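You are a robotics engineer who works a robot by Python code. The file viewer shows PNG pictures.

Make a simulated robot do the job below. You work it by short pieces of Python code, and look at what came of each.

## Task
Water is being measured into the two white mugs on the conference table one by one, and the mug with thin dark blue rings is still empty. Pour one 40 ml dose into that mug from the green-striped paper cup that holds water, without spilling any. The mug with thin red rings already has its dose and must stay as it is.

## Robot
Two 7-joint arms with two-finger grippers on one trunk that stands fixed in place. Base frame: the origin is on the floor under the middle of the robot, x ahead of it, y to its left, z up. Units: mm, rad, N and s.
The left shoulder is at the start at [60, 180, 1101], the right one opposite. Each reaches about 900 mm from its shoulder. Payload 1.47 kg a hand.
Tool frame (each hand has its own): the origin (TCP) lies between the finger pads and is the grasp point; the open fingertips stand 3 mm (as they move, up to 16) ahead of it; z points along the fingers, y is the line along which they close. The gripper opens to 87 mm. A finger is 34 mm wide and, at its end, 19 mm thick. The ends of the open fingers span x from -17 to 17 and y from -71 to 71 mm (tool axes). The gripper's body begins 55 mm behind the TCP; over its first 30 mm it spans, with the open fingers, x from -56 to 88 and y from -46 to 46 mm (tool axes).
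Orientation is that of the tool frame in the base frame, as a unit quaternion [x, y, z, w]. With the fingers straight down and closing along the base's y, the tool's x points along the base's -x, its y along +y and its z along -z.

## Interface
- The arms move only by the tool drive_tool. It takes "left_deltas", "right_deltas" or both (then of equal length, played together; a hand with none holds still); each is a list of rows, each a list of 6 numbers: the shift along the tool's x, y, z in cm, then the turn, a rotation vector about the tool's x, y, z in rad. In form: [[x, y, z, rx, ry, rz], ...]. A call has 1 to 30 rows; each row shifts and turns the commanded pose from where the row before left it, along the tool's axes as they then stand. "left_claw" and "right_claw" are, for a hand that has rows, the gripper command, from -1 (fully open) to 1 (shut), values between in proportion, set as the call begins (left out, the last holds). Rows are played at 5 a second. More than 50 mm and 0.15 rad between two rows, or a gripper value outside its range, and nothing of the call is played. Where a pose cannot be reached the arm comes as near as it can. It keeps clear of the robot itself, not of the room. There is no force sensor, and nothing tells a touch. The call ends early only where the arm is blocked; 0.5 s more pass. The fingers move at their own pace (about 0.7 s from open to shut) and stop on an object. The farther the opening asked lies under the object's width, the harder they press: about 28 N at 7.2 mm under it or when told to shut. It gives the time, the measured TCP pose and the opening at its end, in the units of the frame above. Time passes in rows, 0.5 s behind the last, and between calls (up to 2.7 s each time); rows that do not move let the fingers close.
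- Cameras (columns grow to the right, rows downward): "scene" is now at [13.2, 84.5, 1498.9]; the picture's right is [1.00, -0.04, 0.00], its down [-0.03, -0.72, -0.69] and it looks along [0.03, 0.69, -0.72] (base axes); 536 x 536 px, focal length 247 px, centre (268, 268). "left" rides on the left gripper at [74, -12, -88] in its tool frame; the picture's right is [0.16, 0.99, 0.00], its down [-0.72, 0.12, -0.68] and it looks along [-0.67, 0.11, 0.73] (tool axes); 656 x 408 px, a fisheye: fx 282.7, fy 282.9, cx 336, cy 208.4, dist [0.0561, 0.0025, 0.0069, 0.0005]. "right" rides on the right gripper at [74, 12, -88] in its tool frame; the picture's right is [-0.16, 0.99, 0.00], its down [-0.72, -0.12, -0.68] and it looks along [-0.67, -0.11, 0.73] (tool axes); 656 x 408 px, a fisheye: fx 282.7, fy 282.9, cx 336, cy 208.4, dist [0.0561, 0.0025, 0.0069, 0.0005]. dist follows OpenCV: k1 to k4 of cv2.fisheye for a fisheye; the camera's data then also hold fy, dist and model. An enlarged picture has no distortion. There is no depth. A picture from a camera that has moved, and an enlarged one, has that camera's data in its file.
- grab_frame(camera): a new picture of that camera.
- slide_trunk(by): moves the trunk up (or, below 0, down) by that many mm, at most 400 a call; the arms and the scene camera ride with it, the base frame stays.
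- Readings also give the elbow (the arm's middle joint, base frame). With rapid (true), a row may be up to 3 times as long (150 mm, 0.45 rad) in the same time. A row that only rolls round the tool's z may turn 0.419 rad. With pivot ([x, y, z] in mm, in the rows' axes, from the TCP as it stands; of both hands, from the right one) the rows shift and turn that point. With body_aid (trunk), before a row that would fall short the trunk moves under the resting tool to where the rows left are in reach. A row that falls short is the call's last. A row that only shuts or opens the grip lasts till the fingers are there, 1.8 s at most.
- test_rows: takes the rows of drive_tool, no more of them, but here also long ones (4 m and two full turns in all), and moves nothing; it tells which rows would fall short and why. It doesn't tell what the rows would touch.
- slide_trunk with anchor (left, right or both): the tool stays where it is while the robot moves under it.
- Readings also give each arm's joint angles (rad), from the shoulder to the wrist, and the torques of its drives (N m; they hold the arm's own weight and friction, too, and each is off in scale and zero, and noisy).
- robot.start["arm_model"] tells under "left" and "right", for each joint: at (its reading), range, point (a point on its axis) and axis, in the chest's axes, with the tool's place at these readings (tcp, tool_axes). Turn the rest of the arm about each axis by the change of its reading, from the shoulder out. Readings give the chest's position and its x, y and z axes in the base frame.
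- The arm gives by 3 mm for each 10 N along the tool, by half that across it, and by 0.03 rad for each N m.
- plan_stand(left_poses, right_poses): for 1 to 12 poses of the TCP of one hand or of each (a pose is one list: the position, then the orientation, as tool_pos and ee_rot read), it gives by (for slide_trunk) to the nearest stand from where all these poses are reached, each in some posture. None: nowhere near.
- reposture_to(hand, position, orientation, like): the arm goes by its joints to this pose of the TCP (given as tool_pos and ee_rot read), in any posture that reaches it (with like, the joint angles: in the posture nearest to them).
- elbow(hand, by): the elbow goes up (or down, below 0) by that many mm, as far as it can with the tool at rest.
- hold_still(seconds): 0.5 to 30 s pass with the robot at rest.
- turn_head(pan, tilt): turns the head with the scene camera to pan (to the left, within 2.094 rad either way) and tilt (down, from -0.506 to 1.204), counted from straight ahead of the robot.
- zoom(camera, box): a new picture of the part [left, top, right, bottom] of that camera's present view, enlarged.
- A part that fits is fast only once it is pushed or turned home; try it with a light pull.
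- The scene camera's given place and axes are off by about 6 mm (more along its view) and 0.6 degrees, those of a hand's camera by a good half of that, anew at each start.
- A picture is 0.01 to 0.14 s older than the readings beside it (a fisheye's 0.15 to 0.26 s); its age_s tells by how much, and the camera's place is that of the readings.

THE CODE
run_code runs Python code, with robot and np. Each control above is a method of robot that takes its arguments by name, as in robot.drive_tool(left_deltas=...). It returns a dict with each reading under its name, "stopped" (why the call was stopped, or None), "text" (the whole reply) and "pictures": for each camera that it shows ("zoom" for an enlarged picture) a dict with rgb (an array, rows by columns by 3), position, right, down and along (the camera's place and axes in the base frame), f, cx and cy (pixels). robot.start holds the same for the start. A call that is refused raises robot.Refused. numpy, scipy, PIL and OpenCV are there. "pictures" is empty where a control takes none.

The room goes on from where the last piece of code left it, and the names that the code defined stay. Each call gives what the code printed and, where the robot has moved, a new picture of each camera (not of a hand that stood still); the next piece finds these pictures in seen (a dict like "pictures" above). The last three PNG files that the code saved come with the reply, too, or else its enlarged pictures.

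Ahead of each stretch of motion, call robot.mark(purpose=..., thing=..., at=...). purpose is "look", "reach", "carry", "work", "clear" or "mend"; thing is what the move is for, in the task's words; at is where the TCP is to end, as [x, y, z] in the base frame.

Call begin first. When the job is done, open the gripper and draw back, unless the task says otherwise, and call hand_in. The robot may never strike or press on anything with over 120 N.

Request:
begin()

```text
The code runs in /workdir/runs/start0.
time: 0.0
left_tool_pos: [67.4, 581.7, 1109.5]
left_ee_rot: [0.0, 1.0, 0.0, 0.0]
left_grip_width: 87.0
left_joint angles: [1.398, -0.18, -0.124, 1.97, -0.045, 1.0, -1.506]
left_joint torques: [-0.49, -12.3, 1.67, -7.07, 0.08, -0.06, 0.17]
left_elbow: [46.1, 281.2, 1452.8]
right_tool_pos: [550.7, 111.4, 1106.9]
right_ee_rot: [0.0, 1.0, 0.0, 0.0]
right_grip_width: 87.1
right_joint angles: [-0.709, 0.815, -0.175, 1.293, -0.175, 1.239, 0.649]
right_joint torques: [-6.53, -20.65, 2.22, -4.87, 0.08, -0.21, -0.24]
right_elbow: [285.0, -85.2, 1373.8]
trunk travel left (down, up): [-100.0, 130.0]
chest position: [30.4, 0.1, 1099.9]
chest axes: [[1.0, 0.0004, 0.0], [-0.0004, 1.0, 0.0], [0.0, 0.0, 1.0]]
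head pan, tilt: [1.532, 0.805]
at 0 s; pictures: scene, right, left
```

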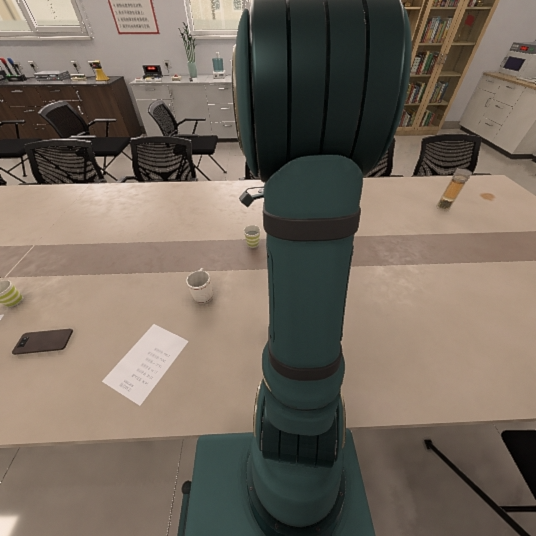

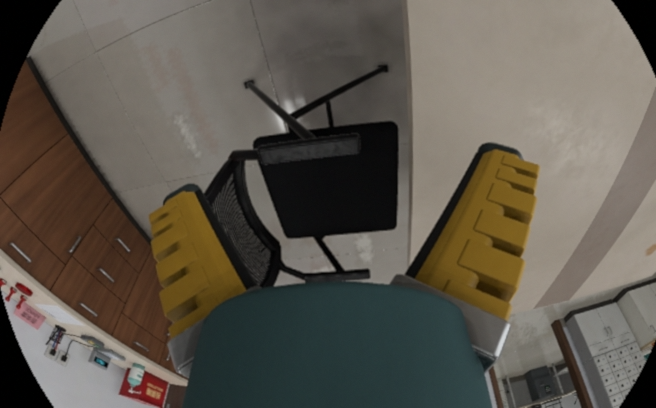

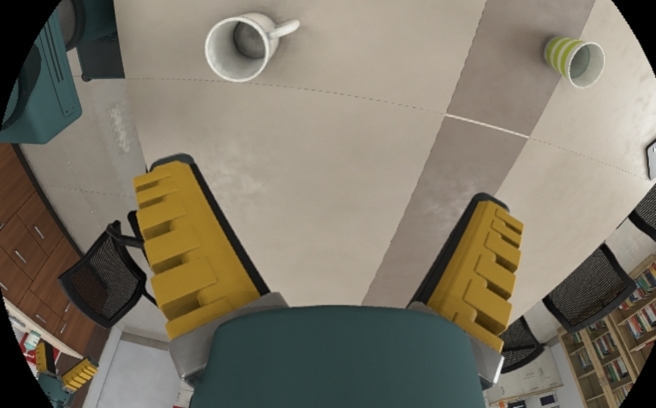

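```python
import json
print(robot.start.keys())
print(robot.start["arm_model"])
for k,p in robot.start["pictures"].items():
    print(k,{a:b for a,b in p.items() if a!='rgb'})
print(robot.start["text"])
z=robot.zoom(camera="scene",box=[150,215,280,345])
z2=robot.zoom(camera="left",box=[190,0,320,100])
z3=robot.zoom(camera="left",box=[520,10,630,110])
```

```text
dict_keys(['stopped', 'text', 'time', 'left_tool_pos', 'left_ee_rot', 'left_grip_width', 'left_joint angles', 'left_joint torques', 'left_elbow', 'right_tool_pos', 'right_ee_rot', 'right_grip_width', 'right_joint angles', 'right_joint torques', 'right_elbow', 'trunk travel left (down, up)', 'chest position', 'chest axes', 'head pan, tilt', 'pictures', 'arm_model'])
{'left': {'at': [1.39818, -0.1789, -0.12409, 1.97013, -0.0452, 0.99955, -1.50657], 'range': [[-2.25147, 2.25147], [-1.46608, 2.05949], [-2.56563, 2.56563], [0.03491, 2.56563], [-2.86234, 2.86234], [-2.00713, 2.00713], [-3.00197, 3.00197]], 'point': [[30.0, 122.9, -155.6], [30.0, 179.7, 0.0], [26.7, 198.6, 107.5], [20.6, 279.5, 351.9], [26.0, 390.1, 325.4], [38.4, 581.9, 201.8], [38.4, 581.9, 131.8]], 'axis': [[0.0, 0.3429, 0.9394], [-0.9851, 0.1614, -0.0589], [0.0306, -0.1727, -0.9845], [-0.9985, 0.0399, -0.038], [-0.0541, -0.8395, 0.5406], [-0.9979, 0.0643, -0.0001], [-0.0001, 0.0, 1.0]], 'slides': [False, False, False, False, False, False, False], 'tcp': [38.4, 581.9, 9.4], 'tool_axes': [[-1.0, 0.0, -0.0001], [0.0, 1.0, 0.0], [0.0001, 0.0, -1.0]]}, 'right': {'at': [-0.70895, 0.81524, -0.17366, 1.29381, -0.17471, 1.23936, 0.64996], 'range': [[-2.25147, 2.25147], [-1.46608, 2.05949], [-2.56563, 2.56563], [0.03491, 2.56563], [-2.86234, 2.86234], [-2.00713, 2.00713], [-3.00197, 3.00197]], 'point': [[30.0, -122.9, -155.6], [30.0, -179.7, 0.0], [90.3, -156.8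, 88.1], [254.6, -83.2, 272.3], [349.0, -19.5, 272.3], [520.9, 111.3, 198.0], [520.9, 111.4, 128.0]], 'axis': [[0.0, 0.3429, -0.9394], [-0.6511, 0.713, 0.2603], [0.5525, 0.21, 0.8067], [-0.5513, 0.8179, 0.1647], [0.7525, 0.5727, -0.3254], [-0.6056, 0.7958, 0.0002], [-0.0001, 0.0002, -1.0]], 'slides': [False, False, False, False, False, False, False], 'tcp': [520.9, 111.4, 5.6], 'tool_axes': [[-1.0, -0.0005, 0.0001], [-0.0005, 1.0, 0.0002], [-0.0001, 0.0002, -1.0]]}}
scene {'position': array([  13.2,   84.5, 1498.9]), 'right': array([ 0.9993, -0.0375,  0.    ]), 'down': array([-0.027 , -0.7195, -0.6939]), 'along': array([ 0.026 ,  0.6934, -0.7201]), 'f': 247.1, 'cx': 268.0, 'cy': 268.0, 'age_s': 0.035}
right {'position': array([ 475.9,  123.9, 1194.5]), 'right': array([1.580e-01, 9.875e-01, 9.000e-04]), 'down': array([ 0.725 , -0.1166,  0.6788]), 'along': array([ 0.6704, -0.1066, -0.7343]), 'f': 282.7, 'cx': 336.0, 'cy': 208.4, 'fy': 282.9, 'dist': array([0.0561, 0.0025, 0.0069, 0.0005]), 'model': 'fisheye', 'age_s': 0.166}
left {'position': array([  -6.7,  572.2, 1196. ]), 'right': array([-1.570e-01,  9.876e-01,  1.000e-04]), 'down': array([0.7234, 0.115 , 0.6808]), 'along': array([ 0.6724,  0.1069, -0.7325]), 'f': 282.7, 'cx': 336.0, 'cy': 208.4, 'fy': 282.9, 'dist': array([0.0561, 0.0025, 0.0069, 0.0005]), 'model': 'fisheye', 'age_s': 0.211}
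time: 0.0
left_tool_pos: [67.4, 581.7, 1109.5]
left_ee_rot: [0.0, 1.0, 0.0, 0.0]
left_grip_width: 87.0
left_joint angles: [1.398, -0.18, -0.124, 1.97, -0.045, 1.0, -1.506]
left_joint torques: [-0.49, -12.3, 1.67, -7.07, 0.08, -0.06, 0.17]
left_elbow: [46.1, 281.2, 1452.8]
right_tool_pos: [550.7, 111.4, 1106.9]
right_ee_rot: [0.0, 1.0, 0.0, 0.0]
right_grip_width: 87.1
right_joint angles: [-0.709, 0.815, -0.175, 1.293, -0.175, 1.239, 0.649]
right_joint torques: [-6.53, -20.65, 2.22, -4.87, 0.08, -0.21, -0.24]
right_elbow: [285.0, -85.2, 1373.8]
trunk travel left (down, up): [-100.0, 130.0]
chest position: [30.4, 0.1, 1099.9]
chest axes: [[1.0, 0.0004, 0.0], [-0.0004, 1.0, 0.0], [0.0, 0.0, 1.0]]
head pan, tilt: [1.532, 0.805]
at 0 s; pictures: 002_zoom.png, 003_zoom.png, 004_zoom.png
```

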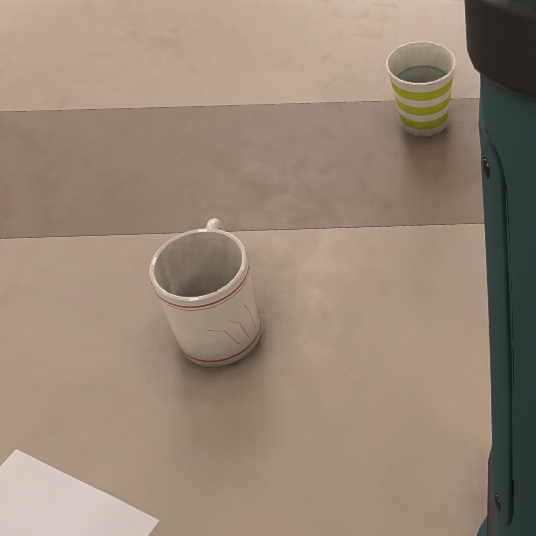

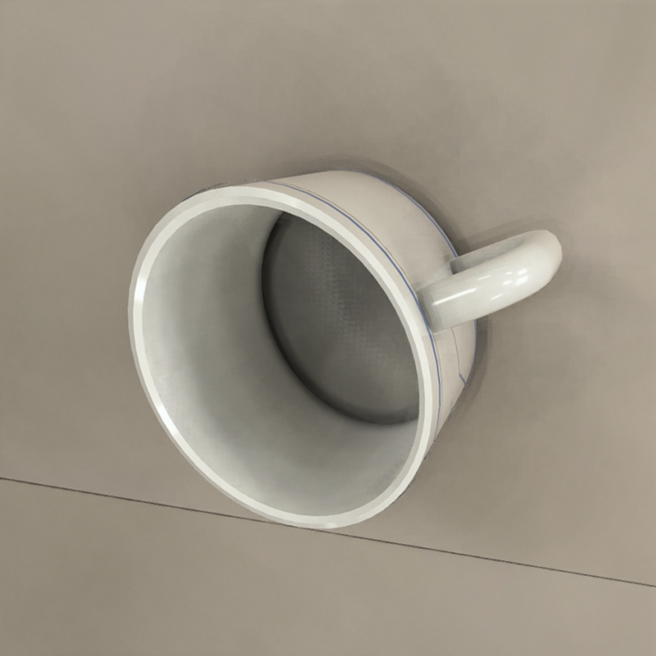

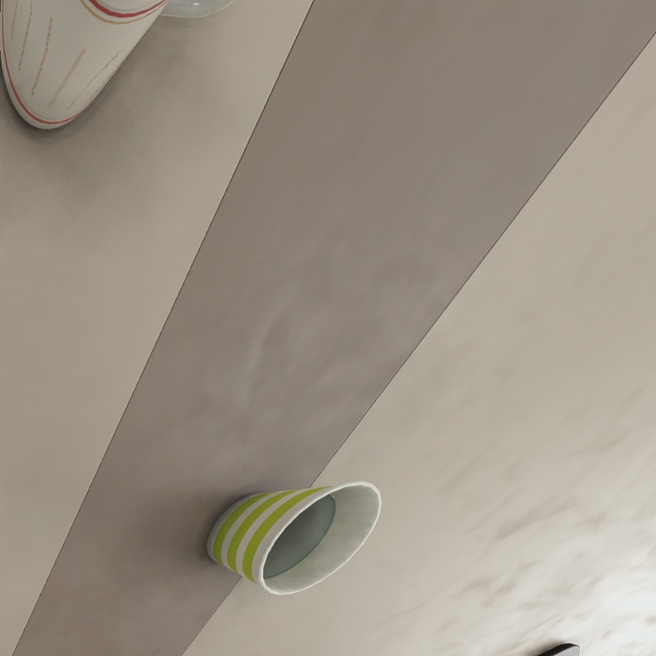

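```python
from PIL import Image
def info(z):
    p=z["pictures"]["zoom"]
    print({a:(np.round(b,4) if not isinstance(b,str) else b) for a,b in p.items() if a!='rgb'}, p['rgb'].shape)
    return p
Z={}
Z['s_mugs']=info(z);Z['l_blue']=info(z2);Z['l_cupwide']=info(z3)
Z['s_cup']=info(robot.zoom(camera="scene",box=[232,217,272,257]))
Z['s_cup2']=info(robot.zoom(camera="scene",box=[0,265,60,325]))
Z['s_red']=info(robot.zoom(camera="scene",box=[175,260,225,310]))
```

```text
{'position': array([  13.2,   84.5, 1498.9]), 'right': array([ 0.9993, -0.0375,  0.    ]), 'down': array([-0.027 , -0.7195, -0.6939]), 'along': array([ 0.026 ,  0.6934, -0.7201]), 'f': np.float64(1019.0), 'cx': np.float64(486.5), 'cy': np.float64(218.5), 'age_s': np.float64(0.035)} (536, 536, 3)
{'position': array([  -6.7,  572.2, 1196. ]), 'right': array([-1.570e-01,  9.876e-01,  1.000e-04]), 'down': array([0.7234, 0.115 , 0.6808]), 'along': array([ 0.6724,  0.1069, -0.7325]), 'f': np.float64(1078.8), 'cx': np.float64(719.5), 'cy': np.float64(1056.9), 'age_s': np.float64(0.211)} (656, 656, 3)
{'position': array([  -6.7,  572.2, 1196. ]), 'right': array([-1.570e-01,  9.876e-01,  1.000e-04]), 'down': array([0.7234, 0.115 , 0.6808]), 'along': array([ 0.6724,  0.1069, -0.7325]), 'f': np.float64(378.2), 'cx': np.float64(-155.3), 'cy': np.float64(811.0), 'age_s': np.float64(0.211)} (656, 656, 3)
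{'position': array([  13.2,   84.5, 1498.9]), 'right': array([ 0.9993, -0.0375,  0.    ]), 'down': array([-0.027 , -0.7195, -0.6939]), 'along': array([ 0.026 ,  0.6934, -0.7201]), 'f': np.float64(3311.7), 'cx': np.float64(482.4), 'cy': np.float64(683.4), 'age_s': np.float64(0.035)} (536, 536, 3)
{'position': array([  13.2,   84.5, 1498.9]), 'right': array([ 0.9993, -0.0375,  0.    ]), 'down': array([-0.027 , -0.7195, -0.6939]), 'along': array([ 0.026 ,  0.6934, -0.7201]), 'f': np.float64(2207.8), 'cx': np.float64(2394.1), 'cy': np.float64(26.8), 'age_s': np.float64(0.035)} (536, 536, 3)
{'position': array([  13.2,   84.5, 1498.9]), 'right': array([ 0.9993, -0.0375,  0.    ]), 'down': array([-0.027 , -0.7195, -0.6939]), 'along': array([ 0.026 ,  0.6934, -0.7201]), 'f': np.float64(2649.3), 'cx': np.float64(997.0), 'cy': np.float64(85.8), 'age_s': np.float64(0.035)} (536, 536, 3)
at 0 s; pictures: 005_zoom.png, 006_zoom.png, 007_zoom.png
```

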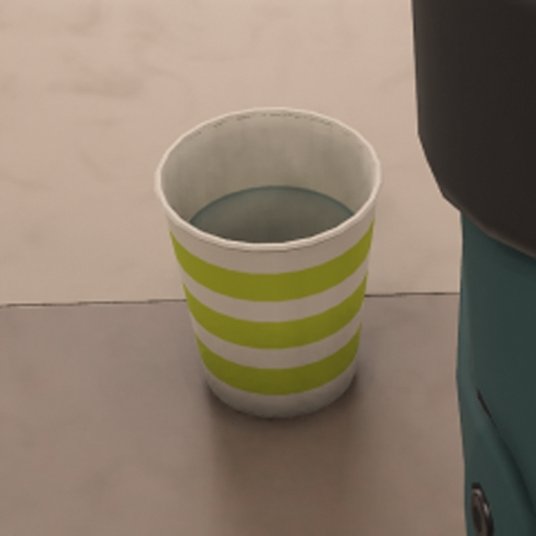

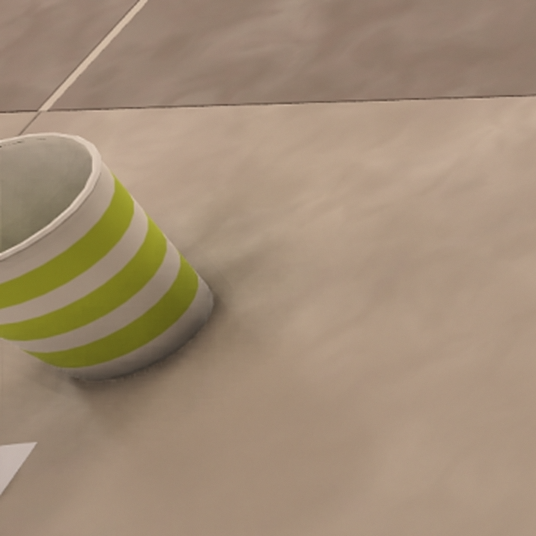

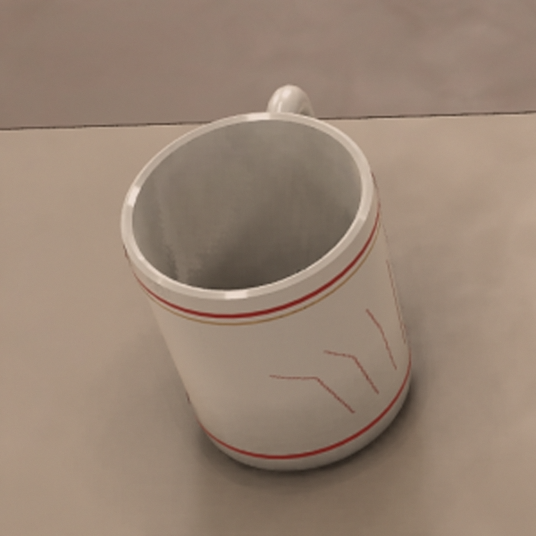

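```python
Z['l_cup']=info(robot.zoom(camera="left",box=[545,35,603,90]))
Z['l_blue2']=info(robot.zoom(camera="left",box=[200,0,305,95]))
Z['l_top']=info(robot.zoom(camera="left",box=[330,0,620,200]))
```

```text
{'position': array([  -6.7,  572.2, 1196. ]), 'right': array([-1.570e-01,  9.876e-01,  1.000e-04]), 'down': array([0.7234, 0.115 , 0.6808]), 'along': array([ 0.6724,  0.1069, -0.7325]), 'f': np.float64(1239.1), 'cx': np.float64(-1147.2), 'cy': np.float64(1237.6), 'age_s': np.float64(0.211)} (656, 656, 3)
{'position': array([  -6.7,  572.2, 1196. ]), 'right': array([-1.570e-01,  9.876e-01,  1.000e-04]), 'down': array([0.7234, 0.115 , 0.6808]), 'along': array([ 0.6724,  0.1069, -0.7325]), 'f': np.float64(1264.7), 'cx': np.float64(788.6), 'cy': np.float64(1188.1), 'age_s': np.float64(0.211)} (656, 656, 3)
{'position': array([  -6.7,  572.2, 1196. ]), 'right': array([-1.570e-01,  9.876e-01,  1.000e-04]), 'down': array([0.7234, 0.115 , 0.6808]), 'along': array([ 0.6724,  0.1069, -0.7325]), 'f': np.float64(302.4), 'cx': np.float64(7.4), 'cy': np.float64(648.3), 'age_s': np.float64(0.211)} (656, 656, 3)
at 0 s; pictures: 008_zoom.png, 009_zoom.png, 010_zoom.png
```

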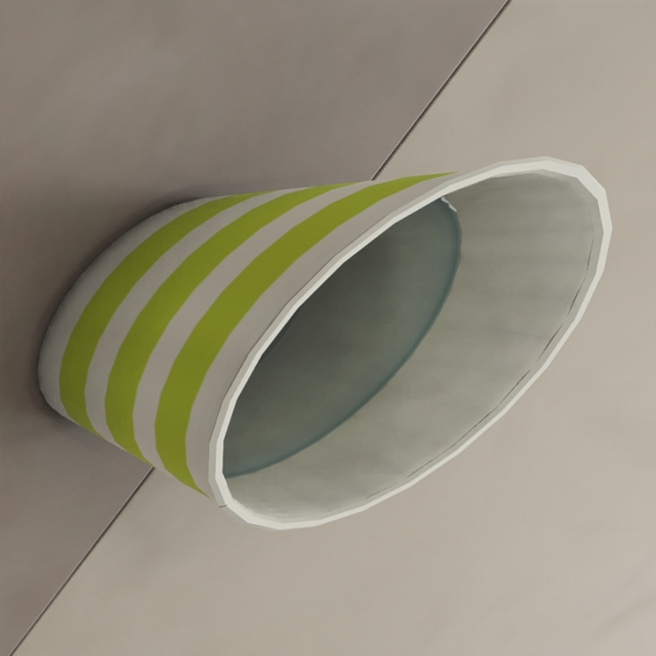

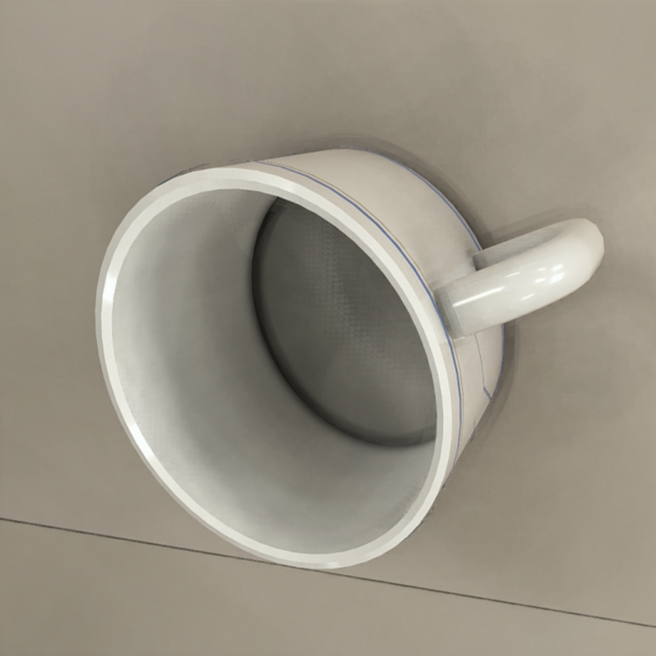

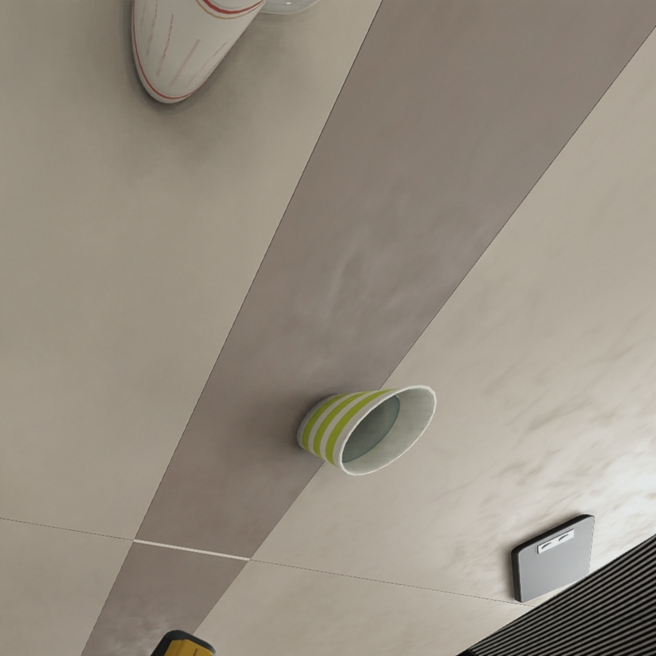

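```python
import cv2
from scipy.optimize import least_squares
from scipy.spatial.transform import Rotation as Rot
def ray(p,u,v):
    if p.get('model')=='fisheye':
        K=np.array([[p['f'],0,p['cx']],[0,p['fy'],p['cy']],[0,0,1.]])
        xy=cv2.fisheye.undistortPoints(np.array([[[u,v]]],float),K,np.array(p['dist'],float))[0,0]
    else:
        xy=((u-p['cx'])/p['f'],(v-p['cy'])/p['f'])
    d=xy[0]*np.array(p['right'])+xy[1]*np.array(p['down'])+np.array(p['along'])
    return d/np.linalg.norm(d)
def proj(p,P):
    P=np.atleast_2d(P)-p['position']
    c=np.stack([P@p['right'],P@p['down'],P@p['along']],1)
    if p.get('model')=='fisheye':
        r=np.hypot(c[:,0],c[:,1]);th=np.arctan2(r,c[:,2]);k=p['dist']
        td=th*(1+k[0]*th**2+k[1]*th**4+k[2]*th**6+k[3]*th**8)
        return np.stack([p['cx']+p['f']*td*c[:,0]/r,p['cy']+p['fy']*td*c[:,1]/r],1)
    return np.stack([p['cx']+p['f']*c[:,0]/c[:,2],p['cy']+p['f']*c[:,1]/c[:,2]],1)
def onz(p,u,v,z):
    d=ray(p,u,v);return p['position']+d*(z-p['position'][2])/d[2]
def circ(c,r,n=180,R=np.eye(3)):
    t=np.linspace(0,2*np.pi,n,endpoint=False)
    return np.array(c)+(np.stack([r*np.cos(t),r*np.sin(t),0*t],1))@R.T
def cres(p,pts,c,r):
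    out=[]
    for u,v in pts:
        q=onz(p,u,v,c[2]);out.append(np.hypot(q[0]-c[0],q[1]-c[1])-r)
    return np.array(out)
def fitc(p,pts,z):
    q=np.array([onz(p,u,v,z) for u,v in pts])
    s=least_squares(lambda x:np.hypot(q[:,0]-x[0],q[:,1]-x[1])-x[2],[*q[:,:2].mean(0),30])
    return s.x,np.abs(s.fun).max()
s_rim=[(155,183),(170,149),(210,120),(268,107),(330,118),(368,145),(382,177),(370,211),(330,239),(268,252),(210,243),(170,216)]
l_rim=[(547,157),(583,166),(605,190),(611,229),(602,273),(578,324),(545,371),(500,418),(440,466),(380,501),(325,522),(280,529),(246,522),(222,504),(210,475),(211,437),(228,390),(262,338),(310,281),(370,228),(430,190),(490,166)]
f=lambda x:np.r_[cres(Z['s_cup'],s_rim,x[:3],x[3]),cres(Z['l_cup'],l_rim,x[:3],x[3])]
s=least_squares(f,[-20,900,830,35]);print('rim',s.x,np.round(s.fun,1))
for zz in (800,820,830,840,850):
    print(zz,fitc(Z['s_cup'],s_rim,zz),fitc(Z['l_cup'],l_rim,zz))
```

```text
rim [-18.67000919 912.61922627 867.2982303   34.18343129] [ 4.5  4.   4.   3.2  0.2 -2.3 -2.5 -1.5  0.1  2.2  3.4  3.7 -3.  -2.9
 -2.8 -2.6 -2.  -1.2 -0.5 -0.2  0.1  0.3  0.6  1.   0.9  0.8  0.8  0.7
  0.3 -0.8 -1.3 -1.8 -2.3 -2.9]
800 (array([ -25.79207334, 1001.09964507,   39.50260105]), np.float64(1.370812307757447)) (array([-18.71849612, 982.28347568,  40.13344206]), np.float64(0.5765544973289849))
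820 (array([-24.67626068, 974.86986556,  38.37217893]), np.float64(1.3315845982210277)) (array([-18.11150137, 961.57218903,  38.10650054]), np.float64(0.5474355824700297))
830 (array([-24.11835434, 961.75497581,  37.80696787]), np.float64(1.311970743491969)) (array([-17.80800399, 951.21654571,  37.09302978]), np.float64(0.5328761252366405))
840 (array([-23.56044802, 948.64008605,  37.24175681]), np.float64(1.2923568884846688)) (array([-17.50450661, 940.86090238,  36.07955902]), np.float64(0.5183166678693922))
850 (array([-23.00254169, 935.52519629,  36.67654575]), np.float64(1.2727430337850265)) (array([-17.20100924, 930.50525906,  35.06608826]), np.float64(0.5037572104397157))
at 0 s; pictures: none, as the robot has not moved
```

```python
P0=robot.start['pictures']
for k in P0: Image.fromarray(P0[k]['rgb']).resize((P0[k]['rgb'].shape[1]*2,P0[k]['rgb'].shape[0]*2),Image.LANCZOS).save(f'{k}0.png')
```

```text
at 0 s; pictures: scene0.png, right0.png, left0.png
```

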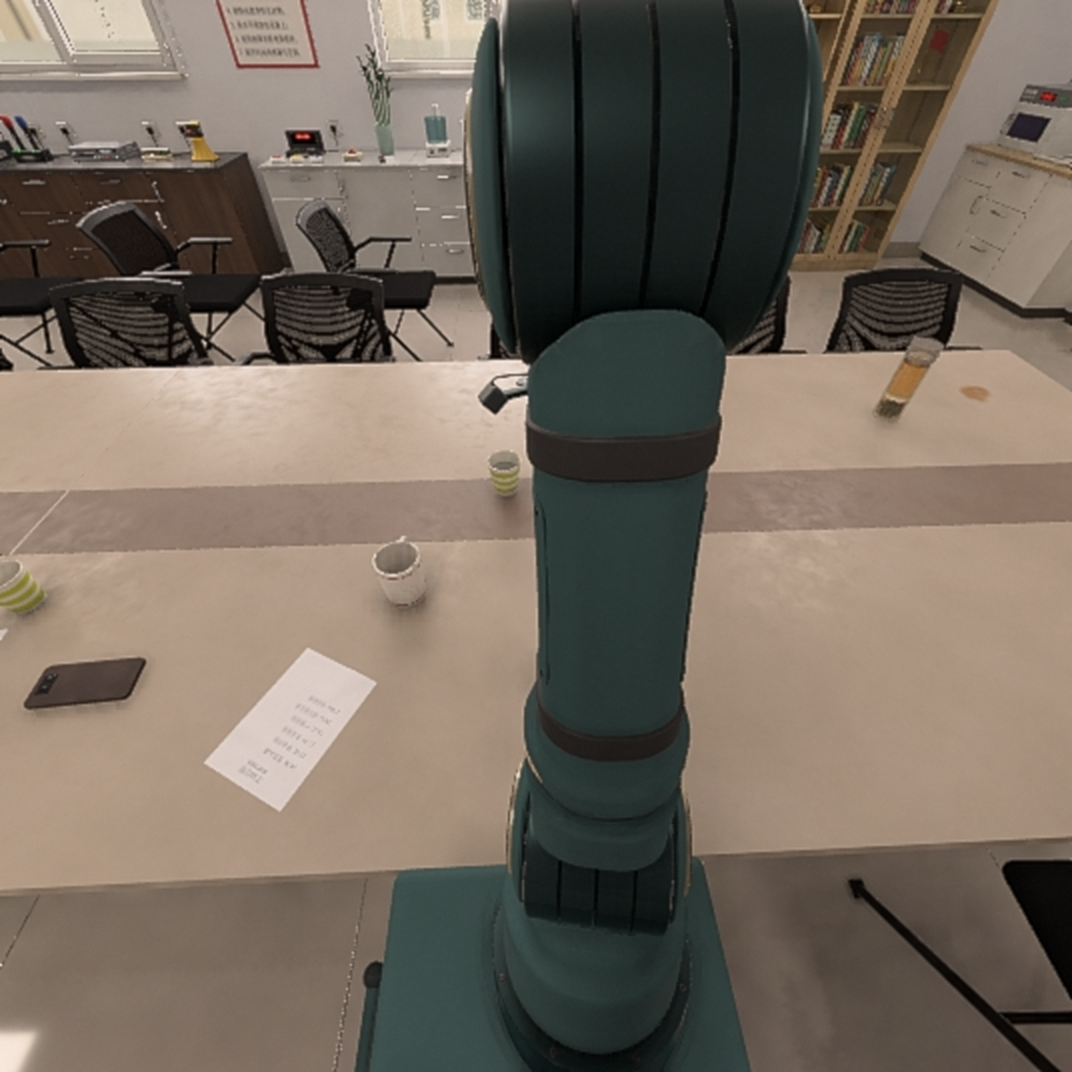

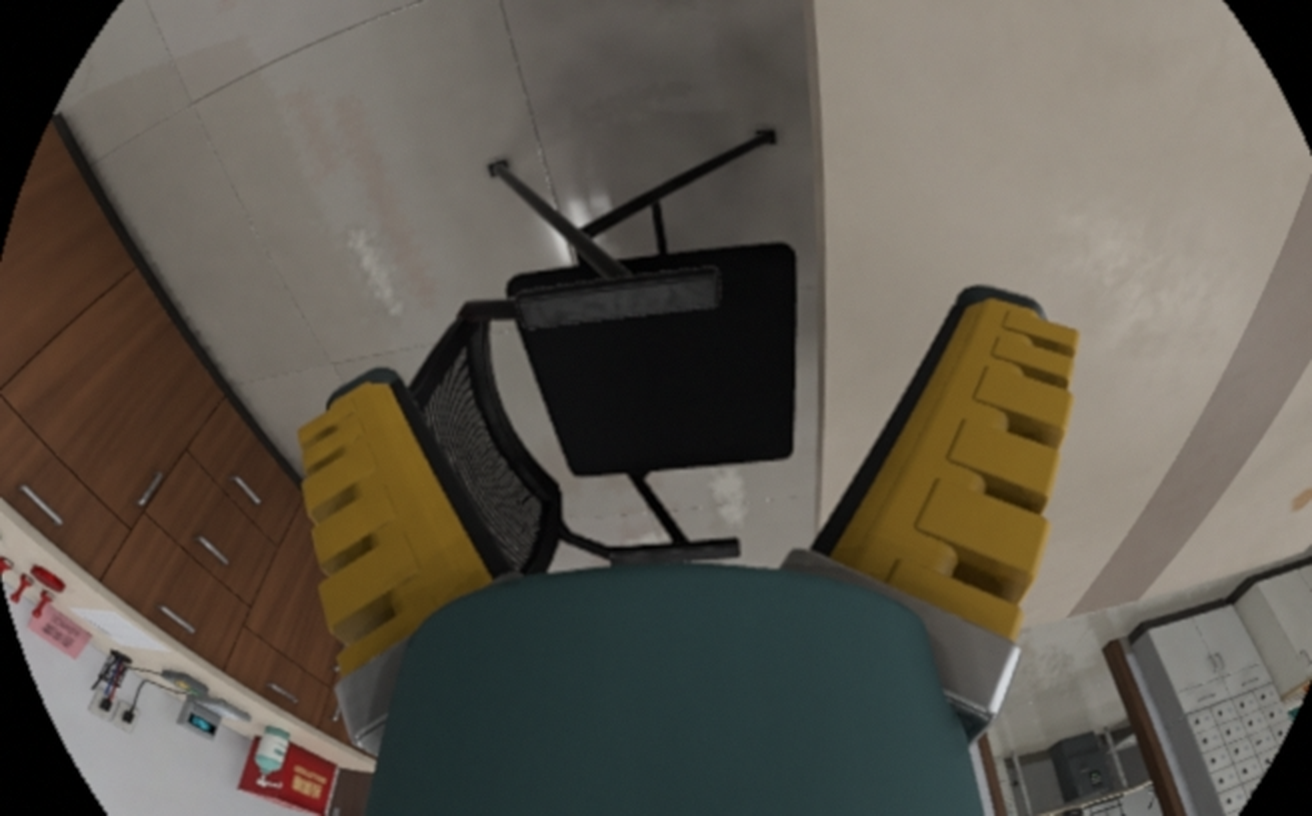

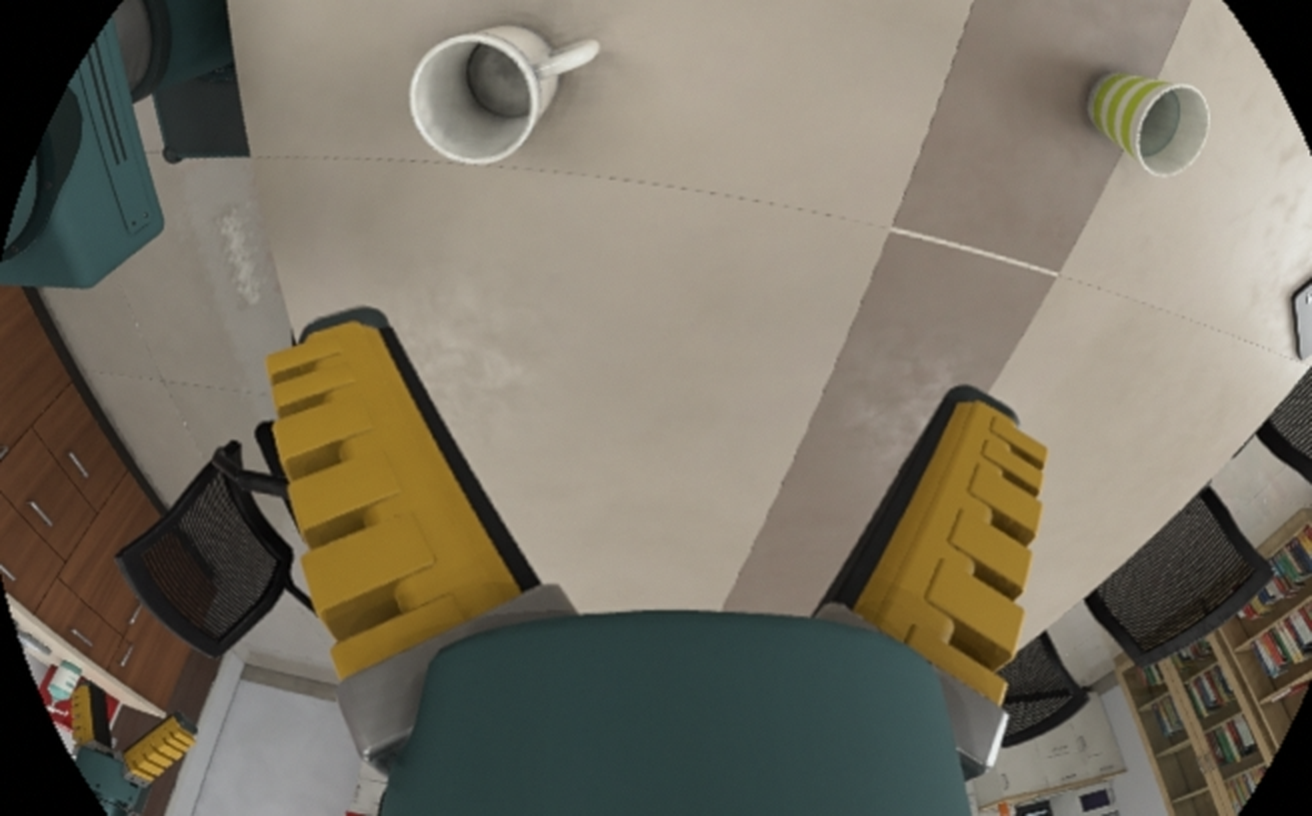

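```python
lines={'near':{'scene':[(0,890),(390,872),(720,853),(1070,836)],'right':[(813,0),(824,200),(825,400),(820,520)],'left':[(228,0),(248,150),(280,290)]},
'st1':{'scene':[(50,553),(360,547),(720,531),(1070,519)],'right':[(1311,172),(1200,410),(1072,613)],'left':[(972,0),(891,229),(724,608)]},
'st2':{'scene':[(70,490),(480,479),(720,472),(1070,462)],'right':[(1311,350),(1140,598)],'left':[(1190,0),(1057,274),(990,392)]}}
for zz in (720,740,760,780):
  print('z',zz)
  for n,d in lines.items():
    for c,pts in d.items():
        print('  ',n,c,[tuple(np.round(onz(P0[c],u/2,v/2,zz)[:2]).astype(int).tolist()) for u,v in pts])
```

```text
z 720
   near scene [(-676, 224), (-175, 225), (268, 230), (757, 232)]
   near right [(503, 228), (673, 229), (911, 231), (1140, 231)]
   near left [(15, 197), (154, 193), (312, 192)]
   st1 scene [(-989, 823), (-337, 816), (448, 835), (1251, 843)]
   st1 right [(648, 840), (1020, 834), (1649, 853)]
   st1 left [(-51, 805), (163, 805), (870, 804)]
   st2 scene [(-1073, 1030), (-89, 1034), (509, 1039), (1416, 1046)]
   st2 right [(927, 1038), (1661, 1056)]
   st2 left [(-137, 1014), (163, 1011), (330, 1014)]
z 740
   near scene [(-658, 221), (-170, 222), (261, 226), (738, 228)]
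   near right [(501, 224), (665, 224), (893, 226), (1112, 227)]
   near left [(15, 212), (147, 209), (298, 208)]
   st1 scene [(-964, 804), (-328, 797), (437, 815), (1220, 823)]
   st1 right [(641, 810), (998, 804), (1600, 822)]
   st1 left [(-49, 795), (156, 796), (833, 795)]
   st2 scene [(-1045, 1006), (-87, 1010), (497, 1015), (1380, 1021)]
   st2 right [(908, 999), (1611, 1017)]
   st2 left [(-131, 996), (156, 993), (316, 996)]
z 760
   near scene [(-641, 217), (-165, 218), (255, 223), (718, 224)]
   near right [(500, 219), (656, 220), (874, 222), (1084, 222)]
   near left [(14, 228), (141, 225), (285, 224)]
   st1 scene [(-938, 785), (-319, 778), (426, 796), (1188, 804)]
   st1 right [(633, 780), (975, 774), (1550, 792)]
   st1 left [(-47, 786), (149, 786), (796, 785)]
   st2 scene [(-1017, 981), (-84, 986), (484, 990), (1344, 997)]
   st2 right [(889, 961), (1561, 977)]
   st2 left [(-126, 977), (149, 974), (301, 977)]
z 780
   near scene [(-623, 214), (-160, 214), (248, 219), (699, 221)]
   near right [(499, 215), (648, 216), (856, 217), (1056, 218)]
   near left [(13, 244), (134, 241), (272, 240)]
   st1 scene [(-912, 766), (-310, 760), (415, 777), (1156, 784)]
   st1 right [(626, 749), (952, 744), (1501, 761)]
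   st1 left [(-45, 776), (142, 776), (760, 775)]
   st2 scene [(-989, 957), (-81, 961), (471, 966), (1308, 972)]
   st2 right [(870, 922), (1511, 938)]
   st2 left [(-120, 958), (142, 956), (287, 959)]
at 0 s; pictures: none, as the robot has not moved
```

```python
ZT=751
l_base=[(185,203),(160,212),(120,238),(85,272),(58,312),(43,350),(39,378),(45,400)]
s_base=[(208,388),(230,408),(275,419),(320,412),(350,388)]
l_water=[(443,199),(458,215),(462,245),(453,285),(430,330),(395,374),(350,416),(300,449),(260,469),(228,478)]
s_water=[(190,223),(210,204),(245,190),(280,186),(320,193),(353,212)]
for cam,rim,base,wat in (('l_cup',l_rim,l_base,l_water),('s_cup',s_rim,s_base,s_water)):
    p=Z[cam]
    f=lambda x:np.r_[cres(p,rim,[x[0],x[1],x[2]],x[3]),cres(p,base,[x[0],x[1],ZT],x[4]),cres(p,wat,[x[0],x[1],x[5]],x[6])]
    s=least_squares(f,[-18,950,830,37,27,805,32]);print(cam,np.round(s.x,1),np.round(s.fun,1))
b_rim=[(95,310),(103,258),(130,208),(175,177),(235,164),(300,173),(360,207),(410,262),(442,322),(456,385),(453,445),(435,503),(395,548),(330,569),(270,562),(210,530),(150,470),(110,392)]
b_base=[(345,149),(390,158),(435,188),(470,230),(503,330),(503,370),(492,402)]
p=Z['l_blue2']
f=lambda x:np.r_[cres(p,b_rim,[x[0],x[1],x[2]],x[3]),cres(p,b_base,[x[0],x[1],ZT+4],x[4])]
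s=least_squares(f,[50,450,840,40,40]);print('blue',np.round(s.x,1),np.round(s.fun,1))
print('handle',onz(p,603,240,820),onz(p,455,310,830))
r_rim=[(121,225),(135,178),(185,136),(265,112),(330,122),(365,155),(376,195),(360,240),(305,282),(230,300),(165,290),(132,260)]
r_base=[(212,440),(245,464),(290,471),(340,460),(385,428),(409,385)]
p=Z['s_red']
f=lambda x:np.r_[cres(p,r_rim,[x[0],x[1],x[2]],x[3]),cres(p,r_base,[x[0],x[1],ZT+2],x[4])]
s=least_squares(f,[-220,700,840,40,40]);print('red',np.round(s.x,1),np.round(s.fun,1))
print('cup2',onz(P0['scene'],12,298,ZT))
```

```text
l_cup [-17.8 949.6 831.6  36.9  25.8 803.9  30.7] [-0.2 -0.1 -0.1 -0.2 -0.   0.3  0.5  0.3 -0.  -0.3 -0.3 -0.1 -0.3 -0.1
  0.1  0.5  0.5 -0.1 -0.   0.1 -0.  -0.3 -0.3 -0.   0.   0.1 -0.1 -0.2
  0.2  0.3 -0.2  0.2  0.2  0.2  0.3 -0.  -0.3 -0.6 -0.1  0.3]
s_cup [-23.8 958.1 832.8  37.6  26.4 806.1  30.5] [-0.3 -0.6  0.5  1.3  0.1 -1.1 -0.8 -0.1  0.3  0.8  0.4 -0.6  0.1 -0.2
 -0.2  0.4 -0.1 -0.3 -0.1 -0.1  0.1  0.   0.4]
blue [ 76.3 463.  844.4  41.6  38. ] [ 0.1 -0.1 -0.4 -1.  -0.8  0.3  1.   0.9  0.7 -0.1 -1.  -0.7 -0.4 -0.1
  0.5  0.4  0.4  0.  -0.1  0.2  0.  -0.1 -0.3  0.3 -0. ]
handle [ 39.62621308 534.61295268 820.        ] [ 57.54222505 501.30488694 830.        ]
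red [-209.1  665.2  850.    41.    36.6] [-0.2  0.4 -0.4  0.2  0.5 -0.7 -0.1  0.7  0.  -0.4  0.3 -0.3  0.   0.2
  0.1  0.1 -0.4 -0. ]
cup2 [-928.31307656  684.14144219  751.        ]
at 0 s; pictures: none, as the robot has not moved
```

```python
AM=robot.start['arm_model']['left']
q_at=np.array(AM['at']);PT=np.array(AM['point']);AX=np.array(AM['axis']);AX/=np.linalg.norm(AX,axis=1)[:,None]
RNG=np.array(AM['range']);CH=np.array(robot.start['chest position'])
def fk(q,ch=CH):
    R=np.eye(3);t=np.zeros(3);pts=[]
    for i in range(7):
        pts.append(R@PT[i]+t+ch)
        Ri=Rot.from_rotvec(AX[i]*(q[i]-q_at[i])).as_matrix()
        t=t+R@(PT[i]-Ri@PT[i]);R=R@Ri
    return R@np.array(AM['tcp'])+t+ch,R@np.array(AM['tool_axes']).T,np.array(pts)
def ori(head,pitch):
    h=np.radians(head);p=np.radians(pitch)
    f=np.array([np.cos(h),np.sin(h),0]);u=np.array([0,0,1.])
    z=f*np.cos(p)-u*np.sin(p);x=f*np.sin(p)+u*np.cos(p)
    return np.stack([x,np.cross(z,x),z],1)
def ik(P,R,q0,ch=CH,w=0.3):
    def f(q):
        p,r,_=fk(q,ch)
        return np.r_[p-P,200*Rot.from_matrix(r@R.T).as_rotvec(),w*(q-q0)]
    s=least_squares(f,np.clip(q0,RNG[:,0]+.06,RNG[:,1]-.06),bounds=(RNG[:,0]+.05,RNG[:,1]-.05))
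    return s.x,np.linalg.norm(s.fun[:6])
from scipy.spatial.transform import Slerp
def rows_from(poses,P,R):
    rows=[]
    for p,r in poses:
        rows.append([*(R.T@(p-P)/10),*Rot.from_matrix(R.T@r).as_rotvec()]);P,R=p,r
    return [[float(a) for a in r] for r in rows]
Pc=np.array(robot.start['left_tool_pos']);Rc=Rot.from_quat(robot.start['left_ee_rot']).as_matrix()
np.set_printoptions(suppress=True,precision=3,linewidth=160)
for head in (100,110,120,130,140):
    Rg=ori(head,27);Pg=np.array([-18,950,793.]);Pp=Pg-Rg[:,2]*90
    sl=Slerp([0,1],Rot.from_matrix([Rc,Rg]));q=q_at.copy();poses=[]
    for s in np.linspace(0,1,15)[1:]:
        poses.append((Pc+(Pp-Pc)*s,sl(s).as_matrix()))
    poses+= [(Pp+(Pg-Pp)*s,Rg) for s in (.33,.66,1)]
    for p,r in poses: q,e=ik(p,r,q)
    print(head,q,round(e,2),fk(q)[2][3],fk(q)[2][5])
    print(robot.test_rows(left_deltas=rows_from(poses,Pc,Rc))['text'])
```

```text
100 [ 1.994  1.194  0.788  1.054 -2.812  0.525 -0.939] 3.04 [ -58.288  525.771 1089.865] [ 13.56  783.136 882.733]
every row is in reach
110 [ 1.495  1.089 -0.227  1.02  -2.484  0.407 -0.254] 0.0 [  77.555  545.107 1111.641] [ 40.628 788.9   880.335]
every row is in reach
120 [ 1.402  1.141 -0.372  0.93  -1.908  0.407 -0.591] 0.0 [ 104.952  542.941 1094.911] [ 67.713 801.527 880.333]
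every row is in reach
130 [ 1.399  1.199 -0.349  0.777 -1.458  0.541 -0.958] 0.0 [ 108.024  541.619 1073.432] [ 92.195 818.668 880.331]
every row is in reach
140 [ 1.431  1.319 -0.282  0.484 -1.177  0.764 -1.23 ] 0.0 [ 100.606  536.551 1029.236] [113.328 839.799 880.331]
every row is in reach
at 0 s; pictures: scene
```

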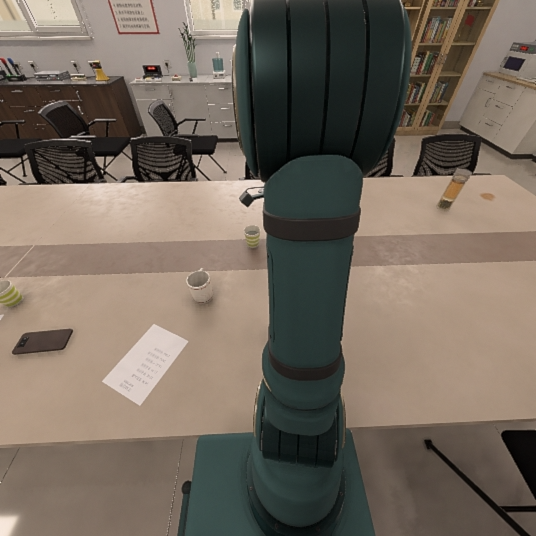

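```python
def vol_tilt(th,rt,rb,H,head=0.,n=400):
    # cup frame: floor z=0, rim z=H; lip at x=+rt. level plane passes 'head' above the lip
    t=np.radians(th);z=(np.arange(n)+.5)*H/n;r=rb+(rt-rb)*z/H
    # wet if -x sin t + z cos t <= -rt sin t + H cos t + head
    x0=(z*np.cos(t)-H*np.cos(t)+rt*np.sin(t)-head)/np.sin(t)
    c=np.clip(x0/r,-1,1);A=r*r*(np.arccos(c)-c*np.sqrt(1-c*c))
    return A.sum()*H/n/1000
def vol_up(h,rt,rb,H):
    r=rb+(rt-rb)*h/H;return np.pi/3*h*(rb*rb+rb*r+r*r)/1000
V0=vol_up(49,34.3,25,77);print('V0',V0)
for th in range(34,68,2):print(th,round(V0-vol_tilt(th,34.3,25,77),1),round(V0-vol_tilt(th,34.3,25,77,2),1))
MUG=np.array([76.3,463,845.])
def tiltR(head,th):
    h=np.radians(head);return Rot.from_rotvec(np.array([-np.sin(h),np.cos(h),0])*np.radians(th)).as_matrix()
Rg=ori(125,27);Pg=np.array([-18,950,793.]);Pp=Pg-Rg[:,2]*90
for hp in (140,160,180):
    f=np.array([np.cos(np.radians(hp)),np.sin(np.radians(hp)),0])
    way=[(Pp,Rg),(Pg,Rg),(Pg+[0,0,70],Rg)]
    for th,dz,back in ((0,60,40),(20,40,25),(40,25,15),(60,20,12)):
        T=tiltR(hp,th);lip=MUG-f*back+[0,0,dz]
        way.append((lip-T@(f*39+np.array([0,0,39])),T@ori(hp,27)))
    q=q_at.copy();p0,r0=Pc,Rc
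    print('hp',hp)
    for p1,r1 in way:
        sl=Slerp([0,1],Rot.from_matrix([r0,r1]))
        for s in np.linspace(0,1,9)[1:]:q,e=ik(p0+(p1-p0)*s,sl(s).as_matrix(),q)
        p0,r0=p1,r1;print('  ',np.round(p1),q,round(e,1),np.round(fk(q)[2][3]))
    print(robot.test_rows(left_deltas=rows_from(way,Pc,Rc))['text'])
```

```text
V0 120.78432801260938
34 -17.6 -25.2
36 -12.5 -20.1
38 -7.1 -14.9
40 -1.6 -9.6
42 4.1 -4.0
44 10.1 1.9
46 16.3 7.9
48 22.9 14.3
50 29.8 21.0
52 37.0 28.1
54 44.7 35.6
56 52.3 43.3
58 59.8 51.0
60 67.0 58.4
62 73.9 65.6
64 80.5 72.5
66 86.7 79.1
hp 140
   [ 28. 884. 834.] [ 1.188  0.938 -0.465  1.341 -1.928  0.544 -0.413] 0.0 [ 162.  523. 1175.]
   [-18. 950. 793.] [ 1.391  1.169 -0.381  0.863 -1.646  0.456 -0.792] 0.0 [ 109.  542. 1085.]
   [-18. 950. 863.] [ 1.358  0.995 -0.392  1.021 -1.652  0.436 -0.822] 0.0 [ 115.  538. 1149.]
   [137. 412. 866.] [-0.237  1.16  -0.939  2.516 -1.044  0.481  0.068] 4.3 [ 400.  175. 1235.]
   [134. 415. 862.] [-0.235  1.101 -1.151  2.516 -0.353  0.147 -0.837] 27.7 [ 391.  191. 1257.]
   [130. 418. 865.] [ 0.026  0.649 -1.101  2.516 -0.342  0.108 -1.236] 38.1 [ 293.  313. 1349.]
   [126. 421. 879.] [ 0.59   0.235 -0.72   2.516  0.018  0.192 -1.977] 29.2 [ 140.  377. 1398.]
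left hand would fall short: row 5, 6, 7 (row 5: joint 4 at its end (1 is at the shoulder); short by 5.0 mm and 0.244 rad; the last pose is in reach with the trunk moved by 100.0 mm; with body_aid the robot looks for a place from which the rows are in reach)
hp 160
   [ 28. 884. 834.] [ 1.188  0.938 -0.465  1.341 -1.928  0.544 -0.413] 0.0 [ 162.  523. 1175.]
   [-18. 950. 793.] [ 1.391  1.169 -0.381  0.863 -1.646  0.456 -0.792] 0.0 [ 109.  542. 1085.]
   [-18. 950. 863.] [ 1.358  0.995 -0.392  1.021 -1.652  0.436 -0.822] 0.0 [ 115.  538. 1149.]
   [151. 436. 866.] [ 0.633  0.693 -0.133  2.312 -1.158  1.216  0.175] 0.0 [ 268.  417. 1286.]
   [147. 437. 862.] [ 0.736  0.5   -0.112  2.434 -1.293  0.906  0.143] 0.0 [ 211.  417. 1334.]
   [142. 439. 865.] [ 0.182  0.48  -0.917  2.516 -1.019  0.24  -0.295] 2.4 [ 240.  346. 1372.]
   [138. 441. 879.] [ 0.565  0.229 -0.722  2.516 -0.068  0.155 -1.523] 10.8 [ 140.  374. 1399.]
every row is in reach
hp 180
   [ 28. 884. 834.] [ 1.188  0.938 -0.465  1.341 -1.928  0.544 -0.413] 0.0 [ 162.  523. 1175.]
   [-18. 950. 793.] [ 1.391  1.169 -0.381  0.863 -1.646  0.456 -0.792] 0.0 [ 109.  542. 1085.]
   [-18. 950. 863.] [ 1.358  0.995 -0.392  1.021 -1.652  0.436 -0.822] 0.0 [ 115.  538. 1149.]
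   [155. 463. 866.] [ 0.718  0.688 -0.182  2.095 -0.864  1.253 -0.003] 0.0 [ 251.  433. 1282.]
   [151. 463. 862.] [ 0.797  0.508 -0.156  2.242 -0.936  0.926 -0.02 ] 0.0 [ 203.  427. 1329.]
   [146. 463. 865.] [ 0.917  0.333 -0.156  2.38  -0.992  0.568 -0.101] 0.0 [ 149.  412. 1369.]
   [142. 463. 879.] [ 1.209  0.181 -0.045  2.482 -0.755  0.219 -0.524] 0.0 [  95.  391. 1397.]
every row is in reach
at 0 s; pictures: scene
```

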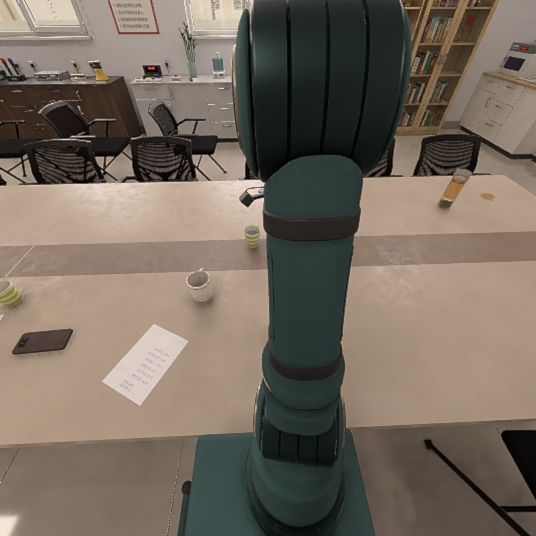

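```python
def ss(s): return s*s*(3-2*s)
def bez(pts,s):
    pts=[np.array(p,float) for p in pts]
    while len(pts)>1: pts=[a+(b-a)*s for a,b in zip(pts[:-1],pts[1:])]
    return pts[0]
CMD=[Pc.copy(),Rc.copy()]
def meas(r): return np.array(r['left_tool_pos']),Rot.from_quat(r['left_ee_rot']).as_matrix()
def go(poses,claw=None,test=False):
    rows=rows_from(poses,*CMD);a=np.array(rows)
    print('rows',len(rows),'max mm',np.linalg.norm(a[:,:3],axis=1).max()*10,'max rad',np.linalg.norm(a[:,3:],axis=1).max())
    if test:
        print(robot.test_rows(left_deltas=rows)['text']);return
    kw={} if claw is None else {'left_claw':float(claw)}
    r=robot.drive_tool(left_deltas=rows,**kw)
    CMD[0],CMD[1]=poses[-1][0].copy(),poses[-1][1].copy()
    p,R=meas(r)
    print('t',r['time'],'stopped',r['stopped'],'pos',p,'err',p-CMD[0],'rot err deg',np.degrees(Rot.from_matrix(R@CMD[1].T).as_rotvec()),'grip',r['left_grip_width'],'q',r['left_joint angles'])
    return r
Rg=ori(125,27);Pg=np.array([-18,950,793.]);Pp=Pg-Rg[:,2]*85
sl=Slerp([0,1],Rot.from_matrix([Rc,Rg]));N=16
poses=[(bez([Pc,Pp-Rg[:,2]*110,Pp],ss(i/N)),sl(ss(i/N)).as_matrix()) for i in range(1,N+1)]
go(poses,test=True)
robot.mark(purpose="reach",thing="green-striped paper cup that holds water",at=Pp.tolist())
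r1=go(poses,claw=-1)
```

```text
rows 16 max mm 43.64284321143022 max rad 0.1330202665898303
every row is in reach
rows 16 max mm 43.64284321143022 max rad 0.1330202665898303
t 3.7 stopped None pos [ 27.1 889.3 833.8] err [1.66  1.339 2.211] rot err deg [ 0.103 -0.262 -0.04 ] grip 87.0 q [1.047, 1.035, -0.754, 1.319, -1.822, 0.38, -0.309]
at 4 s; pictures: scene, left
```

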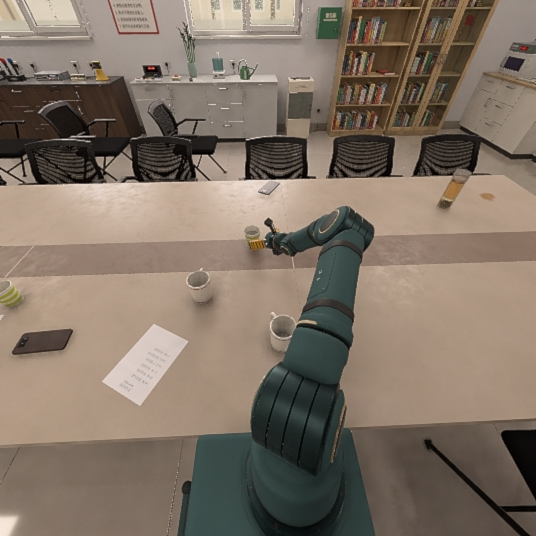

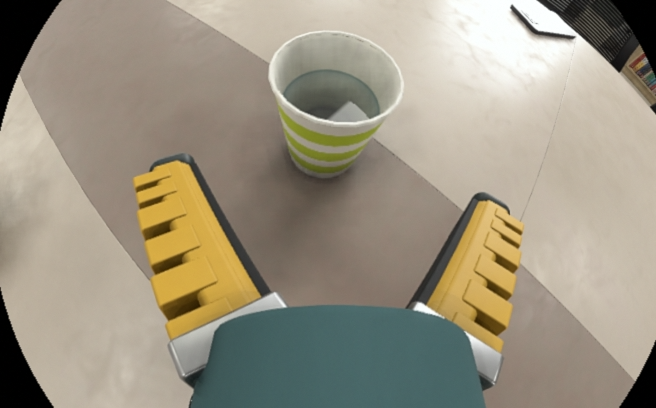

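```python
Z['p_cup']=info(robot.zoom(camera="left",box=[255,22,417,184]))
Z['s_blue']=info(robot.zoom(camera="scene",box=[260,305,312,357]))
Z['s_hand']=info(robot.zoom(camera="scene",box=[235,205,300,270]))
```

```text
{'position': array([ 42.5, 844.5, 938.9]), 'right': array([0.769, 0.623, 0.143]), 'down': array([ 0.63 , -0.701, -0.336]), 'along': array([-0.109,  0.348, -0.931]), 'f': np.float64(959.7), 'cx': np.float64(327.8), 'cy': np.float64(738.6), 'age_s': np.float64(0.222)} (656, 656, 3)
{'position': array([  13.2,   84.4, 1499.3]), 'right': array([ 0.999, -0.038,  0.   ]), 'down': array([-0.027, -0.72 , -0.694]), 'along': array([ 0.026,  0.694, -0.72 ]), 'f': np.float64(2547.4), 'cx': np.float64(82.5), 'cy': np.float64(-381.4), 'age_s': np.float64(0.045)} (536, 536, 3)
{'position': array([  13.2,   84.4, 1499.3]), 'right': array([ 0.999, -0.038,  0.   ]), 'down': array([-0.027, -0.72 , -0.694]), 'along': array([ 0.026,  0.694, -0.72 ]), 'f': np.float64(2037.9), 'cx': np.float64(272.1), 'cy': np.float64(519.5), 'age_s': np.float64(0.045)} (536, 536, 3)
at 4 s; pictures: 024_zoom.png, 025_zoom.png, 026_zoom.png
```

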